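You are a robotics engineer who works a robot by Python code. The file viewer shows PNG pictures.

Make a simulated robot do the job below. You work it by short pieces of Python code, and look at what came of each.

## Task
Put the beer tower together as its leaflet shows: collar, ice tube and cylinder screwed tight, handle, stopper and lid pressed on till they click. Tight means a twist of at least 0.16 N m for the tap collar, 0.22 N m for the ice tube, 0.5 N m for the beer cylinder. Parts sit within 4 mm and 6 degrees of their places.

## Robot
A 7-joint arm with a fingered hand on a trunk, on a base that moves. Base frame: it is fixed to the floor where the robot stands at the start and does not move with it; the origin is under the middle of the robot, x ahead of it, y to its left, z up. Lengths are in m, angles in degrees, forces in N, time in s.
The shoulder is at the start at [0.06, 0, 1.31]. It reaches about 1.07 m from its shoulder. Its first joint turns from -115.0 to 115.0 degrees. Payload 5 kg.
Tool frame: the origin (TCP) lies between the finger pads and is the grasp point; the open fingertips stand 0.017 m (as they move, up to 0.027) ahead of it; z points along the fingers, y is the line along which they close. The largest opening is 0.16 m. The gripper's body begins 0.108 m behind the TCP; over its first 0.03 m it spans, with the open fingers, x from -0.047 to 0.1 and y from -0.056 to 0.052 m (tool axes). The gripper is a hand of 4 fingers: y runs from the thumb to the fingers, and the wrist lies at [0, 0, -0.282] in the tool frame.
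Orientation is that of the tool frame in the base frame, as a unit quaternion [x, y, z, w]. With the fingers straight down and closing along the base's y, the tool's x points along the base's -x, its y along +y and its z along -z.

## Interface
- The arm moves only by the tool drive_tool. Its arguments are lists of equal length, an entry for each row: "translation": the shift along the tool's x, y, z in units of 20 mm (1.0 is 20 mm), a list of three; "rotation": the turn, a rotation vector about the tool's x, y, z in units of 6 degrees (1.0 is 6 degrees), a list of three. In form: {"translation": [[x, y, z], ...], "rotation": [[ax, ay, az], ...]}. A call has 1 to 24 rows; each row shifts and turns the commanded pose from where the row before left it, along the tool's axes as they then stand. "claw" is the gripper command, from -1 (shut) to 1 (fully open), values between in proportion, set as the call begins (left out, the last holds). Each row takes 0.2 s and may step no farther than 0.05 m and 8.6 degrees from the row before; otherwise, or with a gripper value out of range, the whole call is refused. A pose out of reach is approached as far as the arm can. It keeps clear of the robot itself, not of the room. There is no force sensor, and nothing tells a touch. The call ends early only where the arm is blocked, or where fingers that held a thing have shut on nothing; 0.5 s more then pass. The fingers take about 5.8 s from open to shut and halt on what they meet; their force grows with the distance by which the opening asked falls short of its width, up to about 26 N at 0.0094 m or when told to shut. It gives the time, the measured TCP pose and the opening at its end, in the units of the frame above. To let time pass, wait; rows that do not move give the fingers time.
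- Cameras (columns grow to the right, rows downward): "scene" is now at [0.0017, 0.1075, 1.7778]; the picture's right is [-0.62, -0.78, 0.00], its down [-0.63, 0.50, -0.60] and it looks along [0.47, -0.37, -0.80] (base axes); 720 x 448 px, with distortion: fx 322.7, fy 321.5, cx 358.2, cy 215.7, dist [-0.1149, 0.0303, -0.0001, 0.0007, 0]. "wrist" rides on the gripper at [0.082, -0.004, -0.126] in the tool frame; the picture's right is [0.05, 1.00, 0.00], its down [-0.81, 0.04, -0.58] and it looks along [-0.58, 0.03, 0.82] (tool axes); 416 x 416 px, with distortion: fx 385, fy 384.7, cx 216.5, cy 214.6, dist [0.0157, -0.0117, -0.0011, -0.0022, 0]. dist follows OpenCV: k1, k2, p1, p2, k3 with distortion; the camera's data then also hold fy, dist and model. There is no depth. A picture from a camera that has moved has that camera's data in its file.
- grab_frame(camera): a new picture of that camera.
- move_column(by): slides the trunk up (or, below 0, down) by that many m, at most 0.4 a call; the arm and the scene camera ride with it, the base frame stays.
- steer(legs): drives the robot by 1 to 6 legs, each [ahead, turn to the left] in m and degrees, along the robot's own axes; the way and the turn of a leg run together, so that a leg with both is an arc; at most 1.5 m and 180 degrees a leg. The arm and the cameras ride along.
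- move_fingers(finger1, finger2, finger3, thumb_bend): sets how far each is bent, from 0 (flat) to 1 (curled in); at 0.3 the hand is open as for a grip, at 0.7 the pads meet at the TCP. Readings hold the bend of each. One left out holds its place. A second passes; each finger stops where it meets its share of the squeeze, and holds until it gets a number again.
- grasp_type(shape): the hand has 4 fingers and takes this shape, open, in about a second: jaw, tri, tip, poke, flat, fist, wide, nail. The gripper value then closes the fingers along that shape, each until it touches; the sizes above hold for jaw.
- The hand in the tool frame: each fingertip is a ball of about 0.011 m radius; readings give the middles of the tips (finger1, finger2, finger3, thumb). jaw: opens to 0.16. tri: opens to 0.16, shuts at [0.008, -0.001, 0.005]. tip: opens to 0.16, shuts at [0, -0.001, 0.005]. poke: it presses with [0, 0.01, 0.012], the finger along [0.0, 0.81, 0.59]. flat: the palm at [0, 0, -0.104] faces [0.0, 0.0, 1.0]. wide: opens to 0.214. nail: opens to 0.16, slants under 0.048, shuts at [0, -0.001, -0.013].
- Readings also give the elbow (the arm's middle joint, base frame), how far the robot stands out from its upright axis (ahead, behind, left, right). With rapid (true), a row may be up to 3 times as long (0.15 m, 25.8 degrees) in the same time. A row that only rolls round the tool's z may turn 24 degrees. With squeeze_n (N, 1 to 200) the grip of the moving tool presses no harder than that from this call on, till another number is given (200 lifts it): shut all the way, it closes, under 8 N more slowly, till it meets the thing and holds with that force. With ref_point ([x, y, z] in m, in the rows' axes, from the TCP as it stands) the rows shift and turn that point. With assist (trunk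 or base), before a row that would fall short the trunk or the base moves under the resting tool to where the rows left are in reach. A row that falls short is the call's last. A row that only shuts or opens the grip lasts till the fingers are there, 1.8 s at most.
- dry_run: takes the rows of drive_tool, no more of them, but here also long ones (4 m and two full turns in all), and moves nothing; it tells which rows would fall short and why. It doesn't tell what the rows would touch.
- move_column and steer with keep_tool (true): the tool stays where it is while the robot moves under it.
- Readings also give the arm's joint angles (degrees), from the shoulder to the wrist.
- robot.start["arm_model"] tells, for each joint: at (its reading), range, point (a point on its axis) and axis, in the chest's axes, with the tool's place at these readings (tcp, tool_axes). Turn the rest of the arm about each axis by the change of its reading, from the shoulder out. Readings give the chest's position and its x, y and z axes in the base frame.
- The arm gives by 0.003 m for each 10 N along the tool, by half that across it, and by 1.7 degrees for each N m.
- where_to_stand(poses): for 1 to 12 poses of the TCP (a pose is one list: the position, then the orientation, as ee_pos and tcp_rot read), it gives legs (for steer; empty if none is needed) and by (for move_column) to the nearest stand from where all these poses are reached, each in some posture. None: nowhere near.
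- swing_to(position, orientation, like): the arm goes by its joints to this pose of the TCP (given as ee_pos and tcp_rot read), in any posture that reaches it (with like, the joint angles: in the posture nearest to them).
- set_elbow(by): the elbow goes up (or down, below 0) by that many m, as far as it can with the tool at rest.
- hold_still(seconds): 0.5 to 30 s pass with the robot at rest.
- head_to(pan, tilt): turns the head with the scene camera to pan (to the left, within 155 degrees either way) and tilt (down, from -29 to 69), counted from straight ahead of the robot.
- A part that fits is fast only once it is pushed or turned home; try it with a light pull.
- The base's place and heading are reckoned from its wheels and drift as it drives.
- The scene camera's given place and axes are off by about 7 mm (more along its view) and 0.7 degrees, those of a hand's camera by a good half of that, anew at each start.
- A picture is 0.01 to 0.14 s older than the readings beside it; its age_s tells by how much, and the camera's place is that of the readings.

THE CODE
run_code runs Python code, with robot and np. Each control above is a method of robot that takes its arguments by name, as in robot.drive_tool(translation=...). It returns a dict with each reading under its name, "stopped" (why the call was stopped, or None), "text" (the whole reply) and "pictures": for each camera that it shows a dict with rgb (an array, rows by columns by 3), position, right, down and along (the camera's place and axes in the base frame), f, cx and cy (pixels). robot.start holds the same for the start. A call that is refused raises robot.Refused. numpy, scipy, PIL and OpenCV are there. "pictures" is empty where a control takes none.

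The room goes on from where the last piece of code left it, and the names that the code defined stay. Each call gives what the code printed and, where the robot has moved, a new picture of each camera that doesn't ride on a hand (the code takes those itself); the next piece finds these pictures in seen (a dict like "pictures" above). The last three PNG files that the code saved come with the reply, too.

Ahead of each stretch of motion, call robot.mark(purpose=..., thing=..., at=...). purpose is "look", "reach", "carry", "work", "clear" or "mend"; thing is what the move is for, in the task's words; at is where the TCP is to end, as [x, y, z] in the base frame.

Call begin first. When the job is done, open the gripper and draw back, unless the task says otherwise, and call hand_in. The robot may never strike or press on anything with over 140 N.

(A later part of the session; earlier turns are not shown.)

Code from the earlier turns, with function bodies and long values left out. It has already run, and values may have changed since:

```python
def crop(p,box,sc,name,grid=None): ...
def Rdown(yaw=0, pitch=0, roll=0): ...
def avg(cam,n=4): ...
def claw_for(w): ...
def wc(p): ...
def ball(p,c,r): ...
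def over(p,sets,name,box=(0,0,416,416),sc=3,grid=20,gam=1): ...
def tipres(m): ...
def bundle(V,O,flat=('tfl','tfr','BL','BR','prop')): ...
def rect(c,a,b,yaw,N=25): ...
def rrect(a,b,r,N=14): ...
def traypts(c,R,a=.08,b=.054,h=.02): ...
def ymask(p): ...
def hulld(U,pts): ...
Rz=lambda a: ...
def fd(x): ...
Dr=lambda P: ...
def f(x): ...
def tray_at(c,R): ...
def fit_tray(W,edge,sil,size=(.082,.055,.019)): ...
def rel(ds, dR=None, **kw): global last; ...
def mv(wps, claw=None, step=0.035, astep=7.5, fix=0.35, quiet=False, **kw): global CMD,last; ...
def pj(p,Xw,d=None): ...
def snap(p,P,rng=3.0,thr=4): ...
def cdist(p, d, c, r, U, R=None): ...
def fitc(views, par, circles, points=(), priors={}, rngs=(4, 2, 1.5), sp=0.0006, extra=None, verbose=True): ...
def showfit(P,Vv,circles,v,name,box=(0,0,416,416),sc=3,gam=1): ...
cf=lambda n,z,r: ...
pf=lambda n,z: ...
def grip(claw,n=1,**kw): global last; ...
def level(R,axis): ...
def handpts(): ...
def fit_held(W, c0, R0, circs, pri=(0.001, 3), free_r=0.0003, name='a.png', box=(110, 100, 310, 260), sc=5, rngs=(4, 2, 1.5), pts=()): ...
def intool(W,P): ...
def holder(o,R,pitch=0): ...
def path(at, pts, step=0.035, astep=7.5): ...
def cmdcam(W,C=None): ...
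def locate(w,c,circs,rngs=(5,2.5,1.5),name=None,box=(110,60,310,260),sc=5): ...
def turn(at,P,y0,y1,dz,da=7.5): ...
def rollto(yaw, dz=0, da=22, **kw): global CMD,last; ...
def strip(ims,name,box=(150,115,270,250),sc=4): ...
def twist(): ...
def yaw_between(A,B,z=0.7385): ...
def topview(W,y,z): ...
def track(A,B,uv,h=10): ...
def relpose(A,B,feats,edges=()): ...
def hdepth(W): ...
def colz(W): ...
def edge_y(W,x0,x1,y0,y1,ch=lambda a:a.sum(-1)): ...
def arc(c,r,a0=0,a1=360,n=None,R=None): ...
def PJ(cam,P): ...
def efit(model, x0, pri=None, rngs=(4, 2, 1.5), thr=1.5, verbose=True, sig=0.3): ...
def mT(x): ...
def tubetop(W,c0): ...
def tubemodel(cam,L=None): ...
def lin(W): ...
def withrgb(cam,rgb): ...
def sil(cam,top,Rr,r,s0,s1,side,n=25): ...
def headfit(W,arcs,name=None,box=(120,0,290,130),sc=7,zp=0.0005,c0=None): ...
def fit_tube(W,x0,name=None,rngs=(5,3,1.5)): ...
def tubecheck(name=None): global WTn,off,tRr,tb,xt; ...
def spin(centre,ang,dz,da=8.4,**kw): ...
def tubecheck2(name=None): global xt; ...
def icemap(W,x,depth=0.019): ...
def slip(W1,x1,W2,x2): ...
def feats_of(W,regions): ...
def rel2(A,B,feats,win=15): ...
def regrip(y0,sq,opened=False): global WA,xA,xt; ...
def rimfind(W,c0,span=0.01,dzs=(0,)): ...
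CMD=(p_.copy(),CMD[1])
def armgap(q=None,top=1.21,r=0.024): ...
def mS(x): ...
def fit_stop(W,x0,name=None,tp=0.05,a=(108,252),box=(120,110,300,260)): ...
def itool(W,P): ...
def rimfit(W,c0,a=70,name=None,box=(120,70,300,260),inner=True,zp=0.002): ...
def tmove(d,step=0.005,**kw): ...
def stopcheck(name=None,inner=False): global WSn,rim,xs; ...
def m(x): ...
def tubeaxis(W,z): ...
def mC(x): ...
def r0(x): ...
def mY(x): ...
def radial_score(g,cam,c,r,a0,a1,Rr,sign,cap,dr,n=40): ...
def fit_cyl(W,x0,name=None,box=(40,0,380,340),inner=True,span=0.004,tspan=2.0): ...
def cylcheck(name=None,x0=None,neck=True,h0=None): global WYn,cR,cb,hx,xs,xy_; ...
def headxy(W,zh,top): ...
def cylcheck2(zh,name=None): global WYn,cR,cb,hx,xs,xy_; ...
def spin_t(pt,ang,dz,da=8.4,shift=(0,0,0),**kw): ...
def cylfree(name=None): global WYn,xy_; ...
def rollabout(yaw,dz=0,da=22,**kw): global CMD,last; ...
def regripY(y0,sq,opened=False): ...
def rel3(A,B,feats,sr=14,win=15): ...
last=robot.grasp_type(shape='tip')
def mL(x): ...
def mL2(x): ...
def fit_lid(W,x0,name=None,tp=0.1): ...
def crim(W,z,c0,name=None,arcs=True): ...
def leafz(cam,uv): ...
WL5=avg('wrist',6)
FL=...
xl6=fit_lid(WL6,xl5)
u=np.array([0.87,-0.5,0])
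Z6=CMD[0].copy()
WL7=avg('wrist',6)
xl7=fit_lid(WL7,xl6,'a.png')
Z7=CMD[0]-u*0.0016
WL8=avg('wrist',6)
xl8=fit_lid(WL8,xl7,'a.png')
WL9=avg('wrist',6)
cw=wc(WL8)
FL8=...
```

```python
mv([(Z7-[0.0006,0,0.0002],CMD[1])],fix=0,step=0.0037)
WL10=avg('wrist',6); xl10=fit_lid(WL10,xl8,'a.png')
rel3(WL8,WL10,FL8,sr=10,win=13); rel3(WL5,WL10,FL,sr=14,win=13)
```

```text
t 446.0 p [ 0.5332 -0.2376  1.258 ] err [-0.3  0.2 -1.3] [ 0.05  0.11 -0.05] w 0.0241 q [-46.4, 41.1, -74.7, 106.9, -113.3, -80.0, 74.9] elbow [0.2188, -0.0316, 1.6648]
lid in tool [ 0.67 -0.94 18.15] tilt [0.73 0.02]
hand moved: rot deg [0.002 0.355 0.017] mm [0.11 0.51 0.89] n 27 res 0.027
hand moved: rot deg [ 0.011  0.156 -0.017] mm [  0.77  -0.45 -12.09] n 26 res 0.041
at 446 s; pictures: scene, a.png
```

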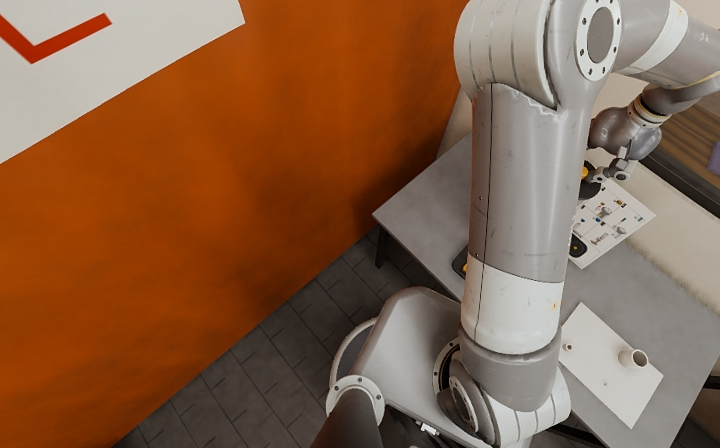

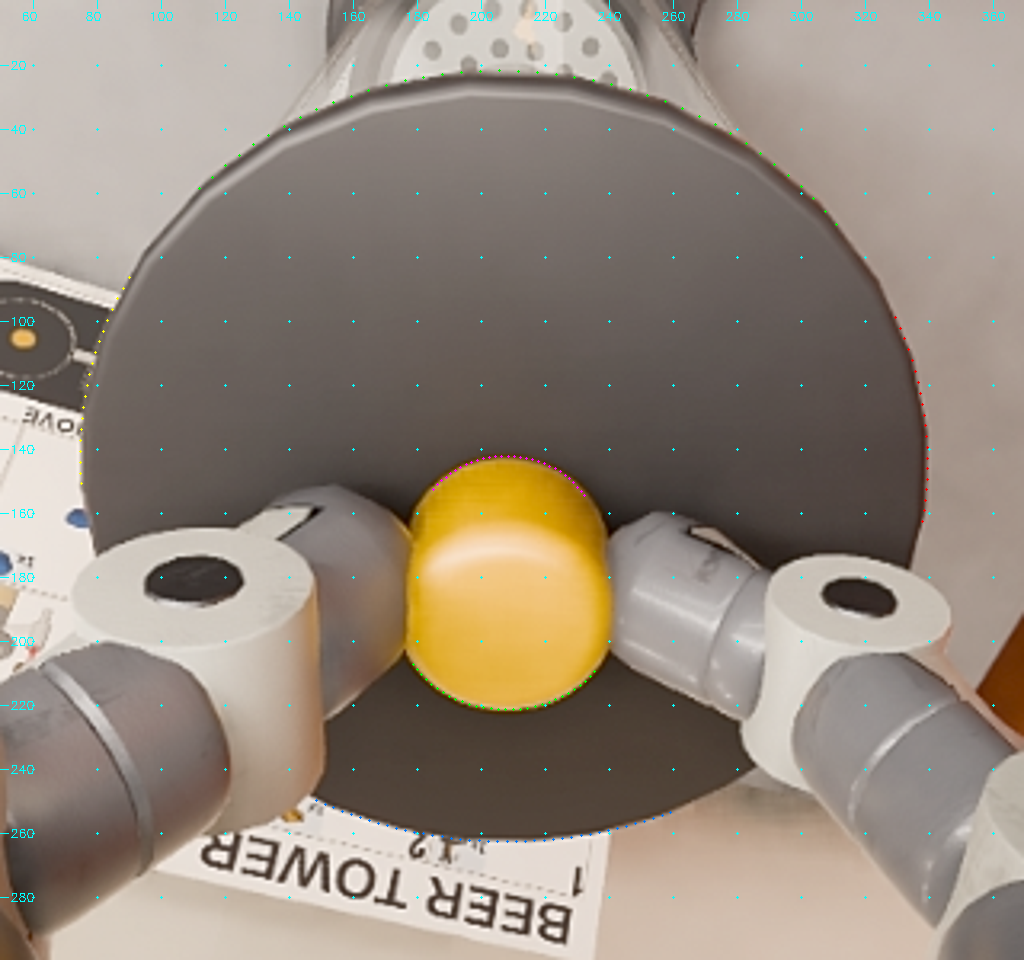

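```python
END=np.array([0.43,-0.52,1.36])
robot.mark(purpose="clear",thing="lid",at=[float(v) for v in END])
mv([(Z7-[0.0006,0,0.0025],CMD[1])],fix=0,claw=claw_for(0.055))
if last['gripper_width']<0.036: grip(claw_for(0.055),1)
p=CMD[0].copy()
mv([(p+[0,0,0.02],Rdown(0,0),0.025),(p+[-0.003,-0.012,0.055],Rdown(6,0),0.04),(np.array([0.505,-0.32,1.345]),Rdown(22,0),0.045),(END,Rdown(68,0),0.04)],fix=0,claw=1,astep=8.2,squeeze_n=200)
WF=avg('wrist',6); SF=avg('scene',6)
crop(WF,(0,0,416,416),2.6,'a.png',100)
crop(SF,(430,130,630,310),5,'b.png',100)
print(last['text'])
```

```text
t 446.6 p [ 0.5339 -0.2367  1.2589] err [0.4 1.1 1.9] [-0.07 -0.24 -0.05] w 0.0266 q [-46.4, 41.1, -74.7, 106.8, -113.2, -79.9, 74.9] elbow [0.2198, -0.0331, 1.6652]
t 447.6 None w 0.0544 [[0.0301, 0.1235, -0.0137], [-0.0004, 0.0381, 0.0058], [-0.0302, 0.1219, -0.0115], [0.0004, -0.0396, 0.0038]] [0.5341, -0.2364, 1.2589]
t 450.2 p [ 0.4264 -0.5166  1.358 ] err [-3.6  3.4 -2. ] [ 0.32 -0.06  0.08] w 0.159 q [-11.9, 25.4, -70.4, 100.0, -129.4, -86.6, -11.4] elbow [0.2103, -0.2005, 1.7234]
time: 450.2
ee_pos: [0.4264, -0.5166, 1.358]
tcp_rot: [-0.56, 0.829, 0.002, 0.002]
gripper_width: 0.159
shape: tip
bend: [0.02, 0.3, 0.01, 0.3]
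fingertips: [[0.0302, 0.1238, -0.0156], [0.0004, 0.0898, 0.006], [-0.0307, 0.1252, -0.0149], [-0.0003, -0.0932, 0.0041]]
joint angles: [-11.9, 25.4, -70.4, 100.0, -129.4, -86.6, -11.4]
elbow: [0.2103, -0.2005, 1.7234]
joints allow a turn about the tool's z of: [190.0, -170.0]
trunk travel left (down, up): [-0.989, 0.001]
robot x, y, heading: [-0.0275, -0.2272, 5.9]
stands out: [0.526, 0.302, 0.345, 0.441]
chest position: [-0.0292, -0.2235, 1.3798]
chest axes: [[0.9945, 0.1052, -0.0003], [-0.1052, 0.9945, -0.0005], [0.0003, 0.0005, 1.0]]
head pan, tilt: [28.0, 65.9]
at 450 s; pictures: scene, a.png, b.png
```

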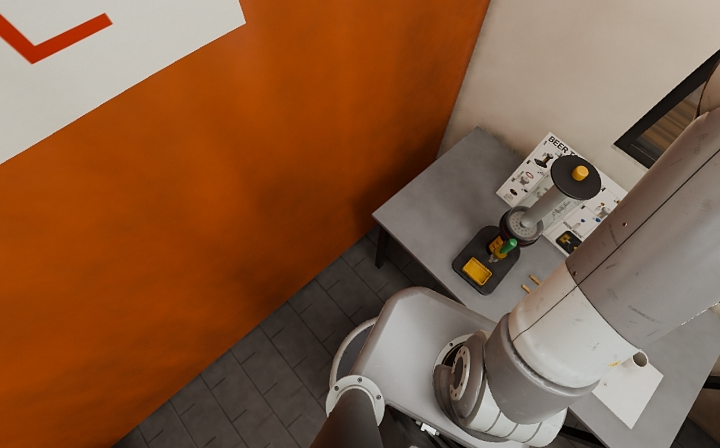

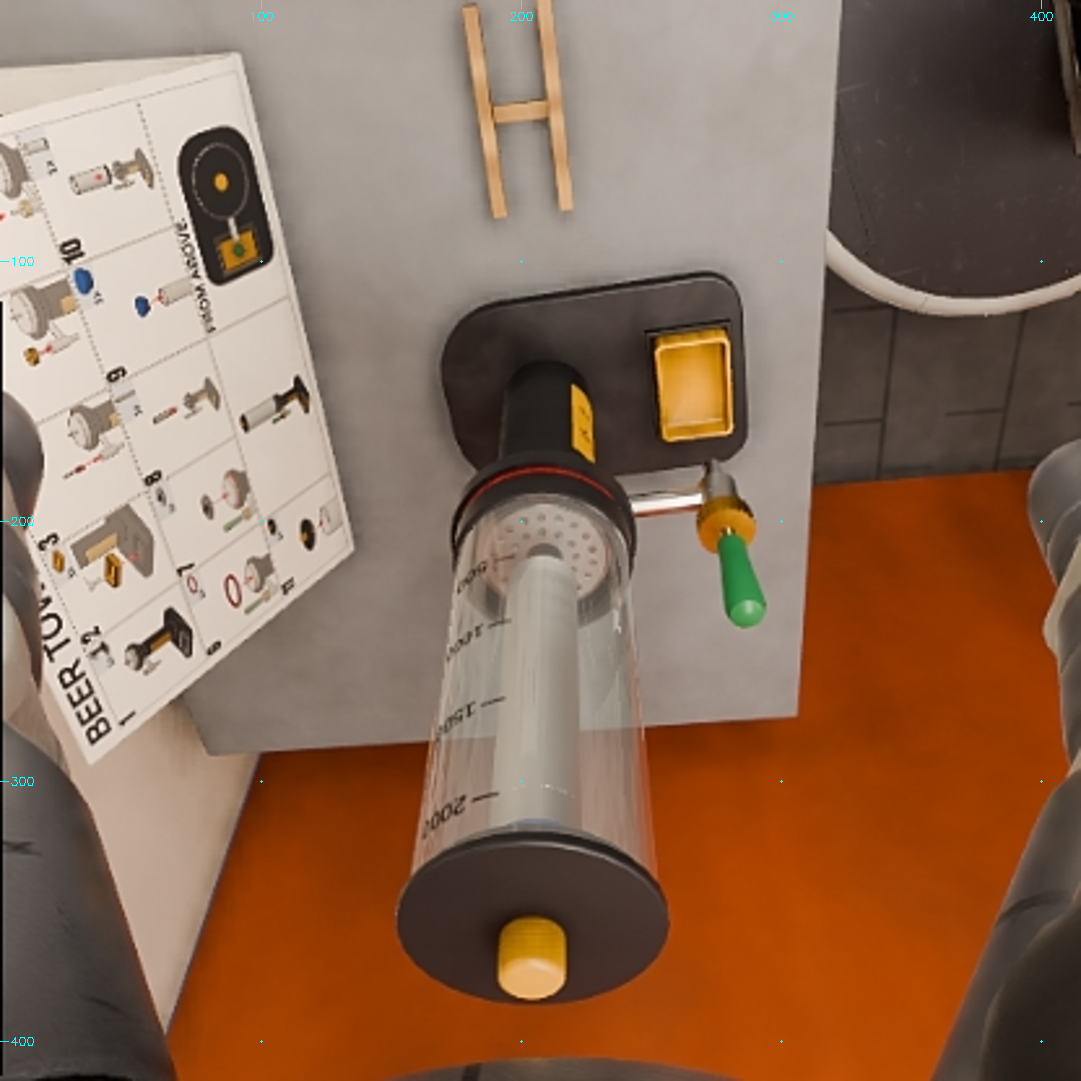

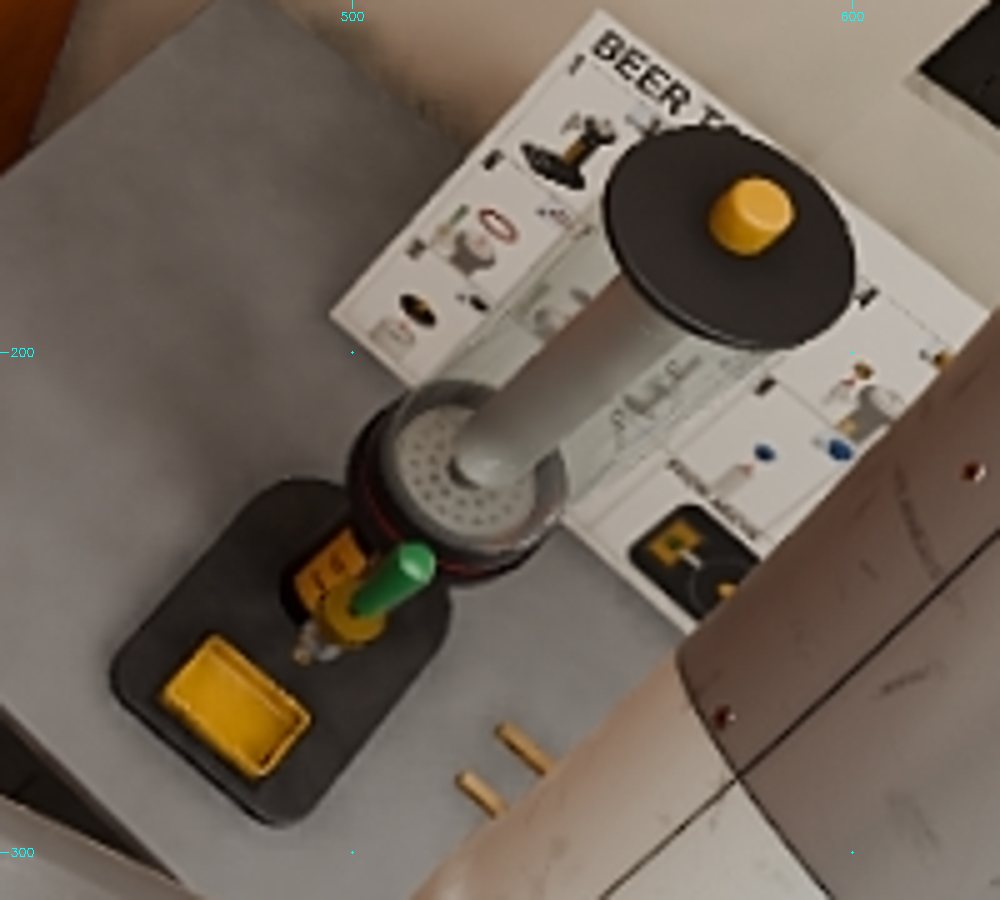

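```python
crop(WF,(235,112,295,182),15,'a.png',5)
crop(WF,(165,160,305,250),8,'b.png',20)
crop(WF,(145,295,265,395),8,'c.png',20)
```

```text
at 450 s; pictures: a.png, b.png, c.png
```

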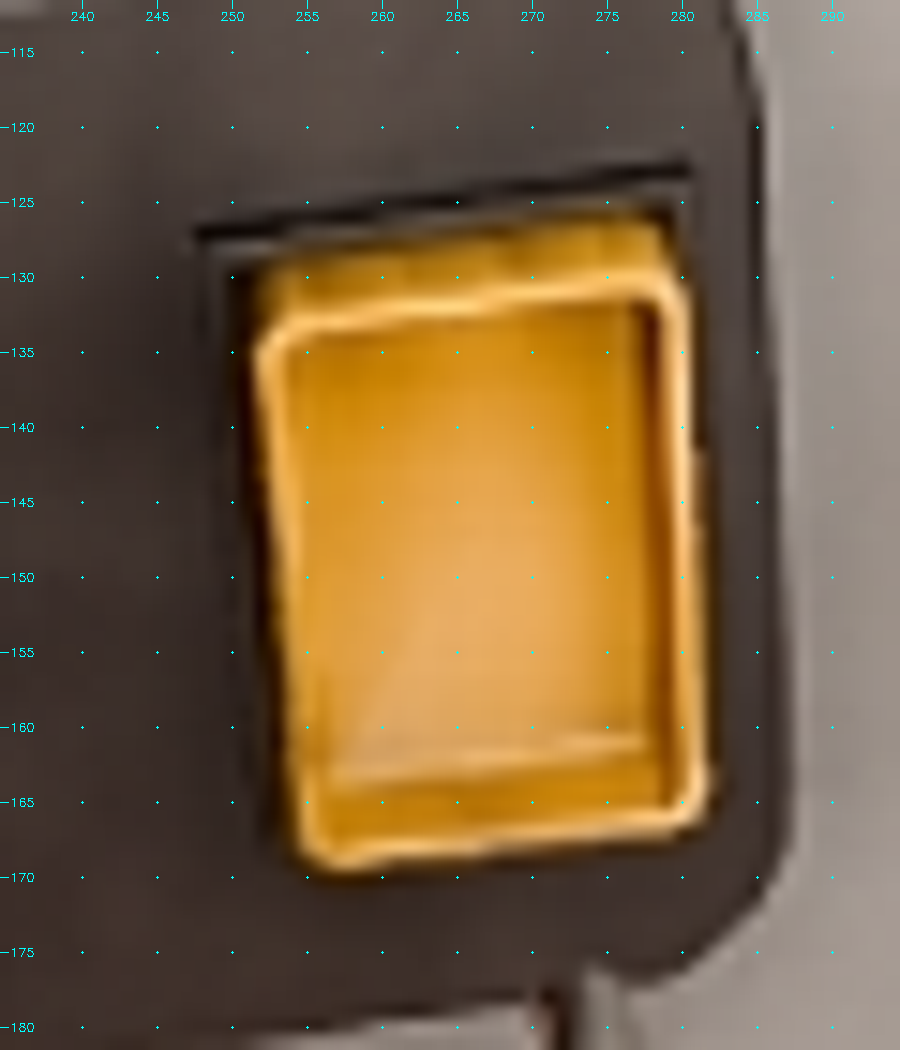

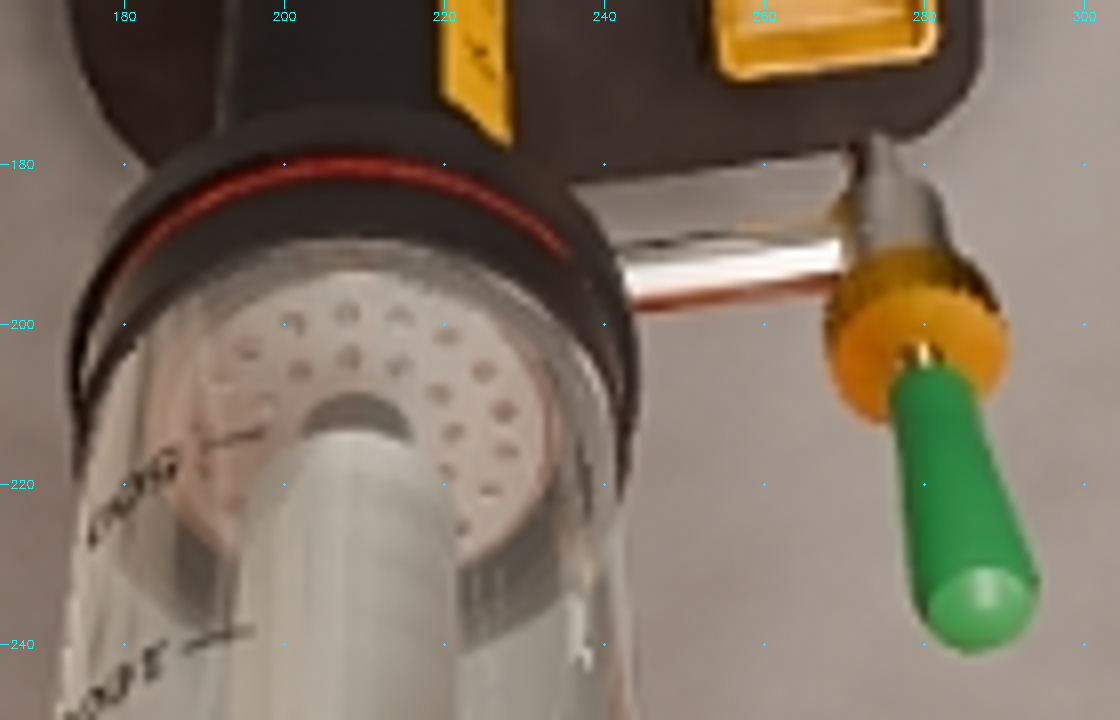

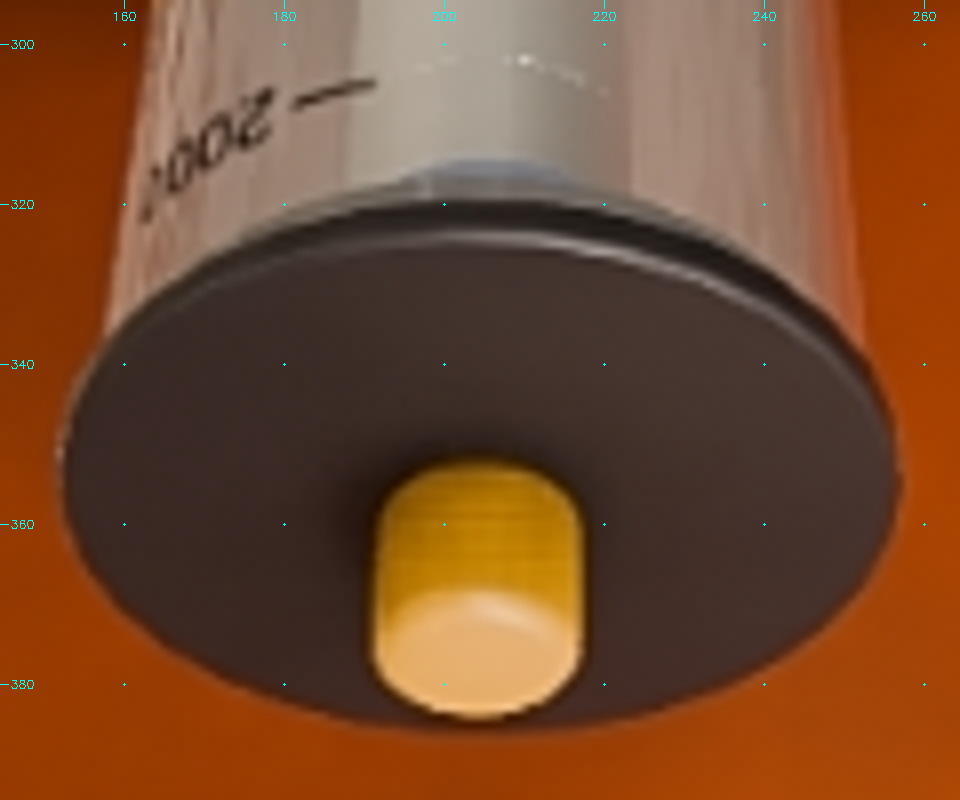

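Request:
hand_in()

```text
Handed in.
```

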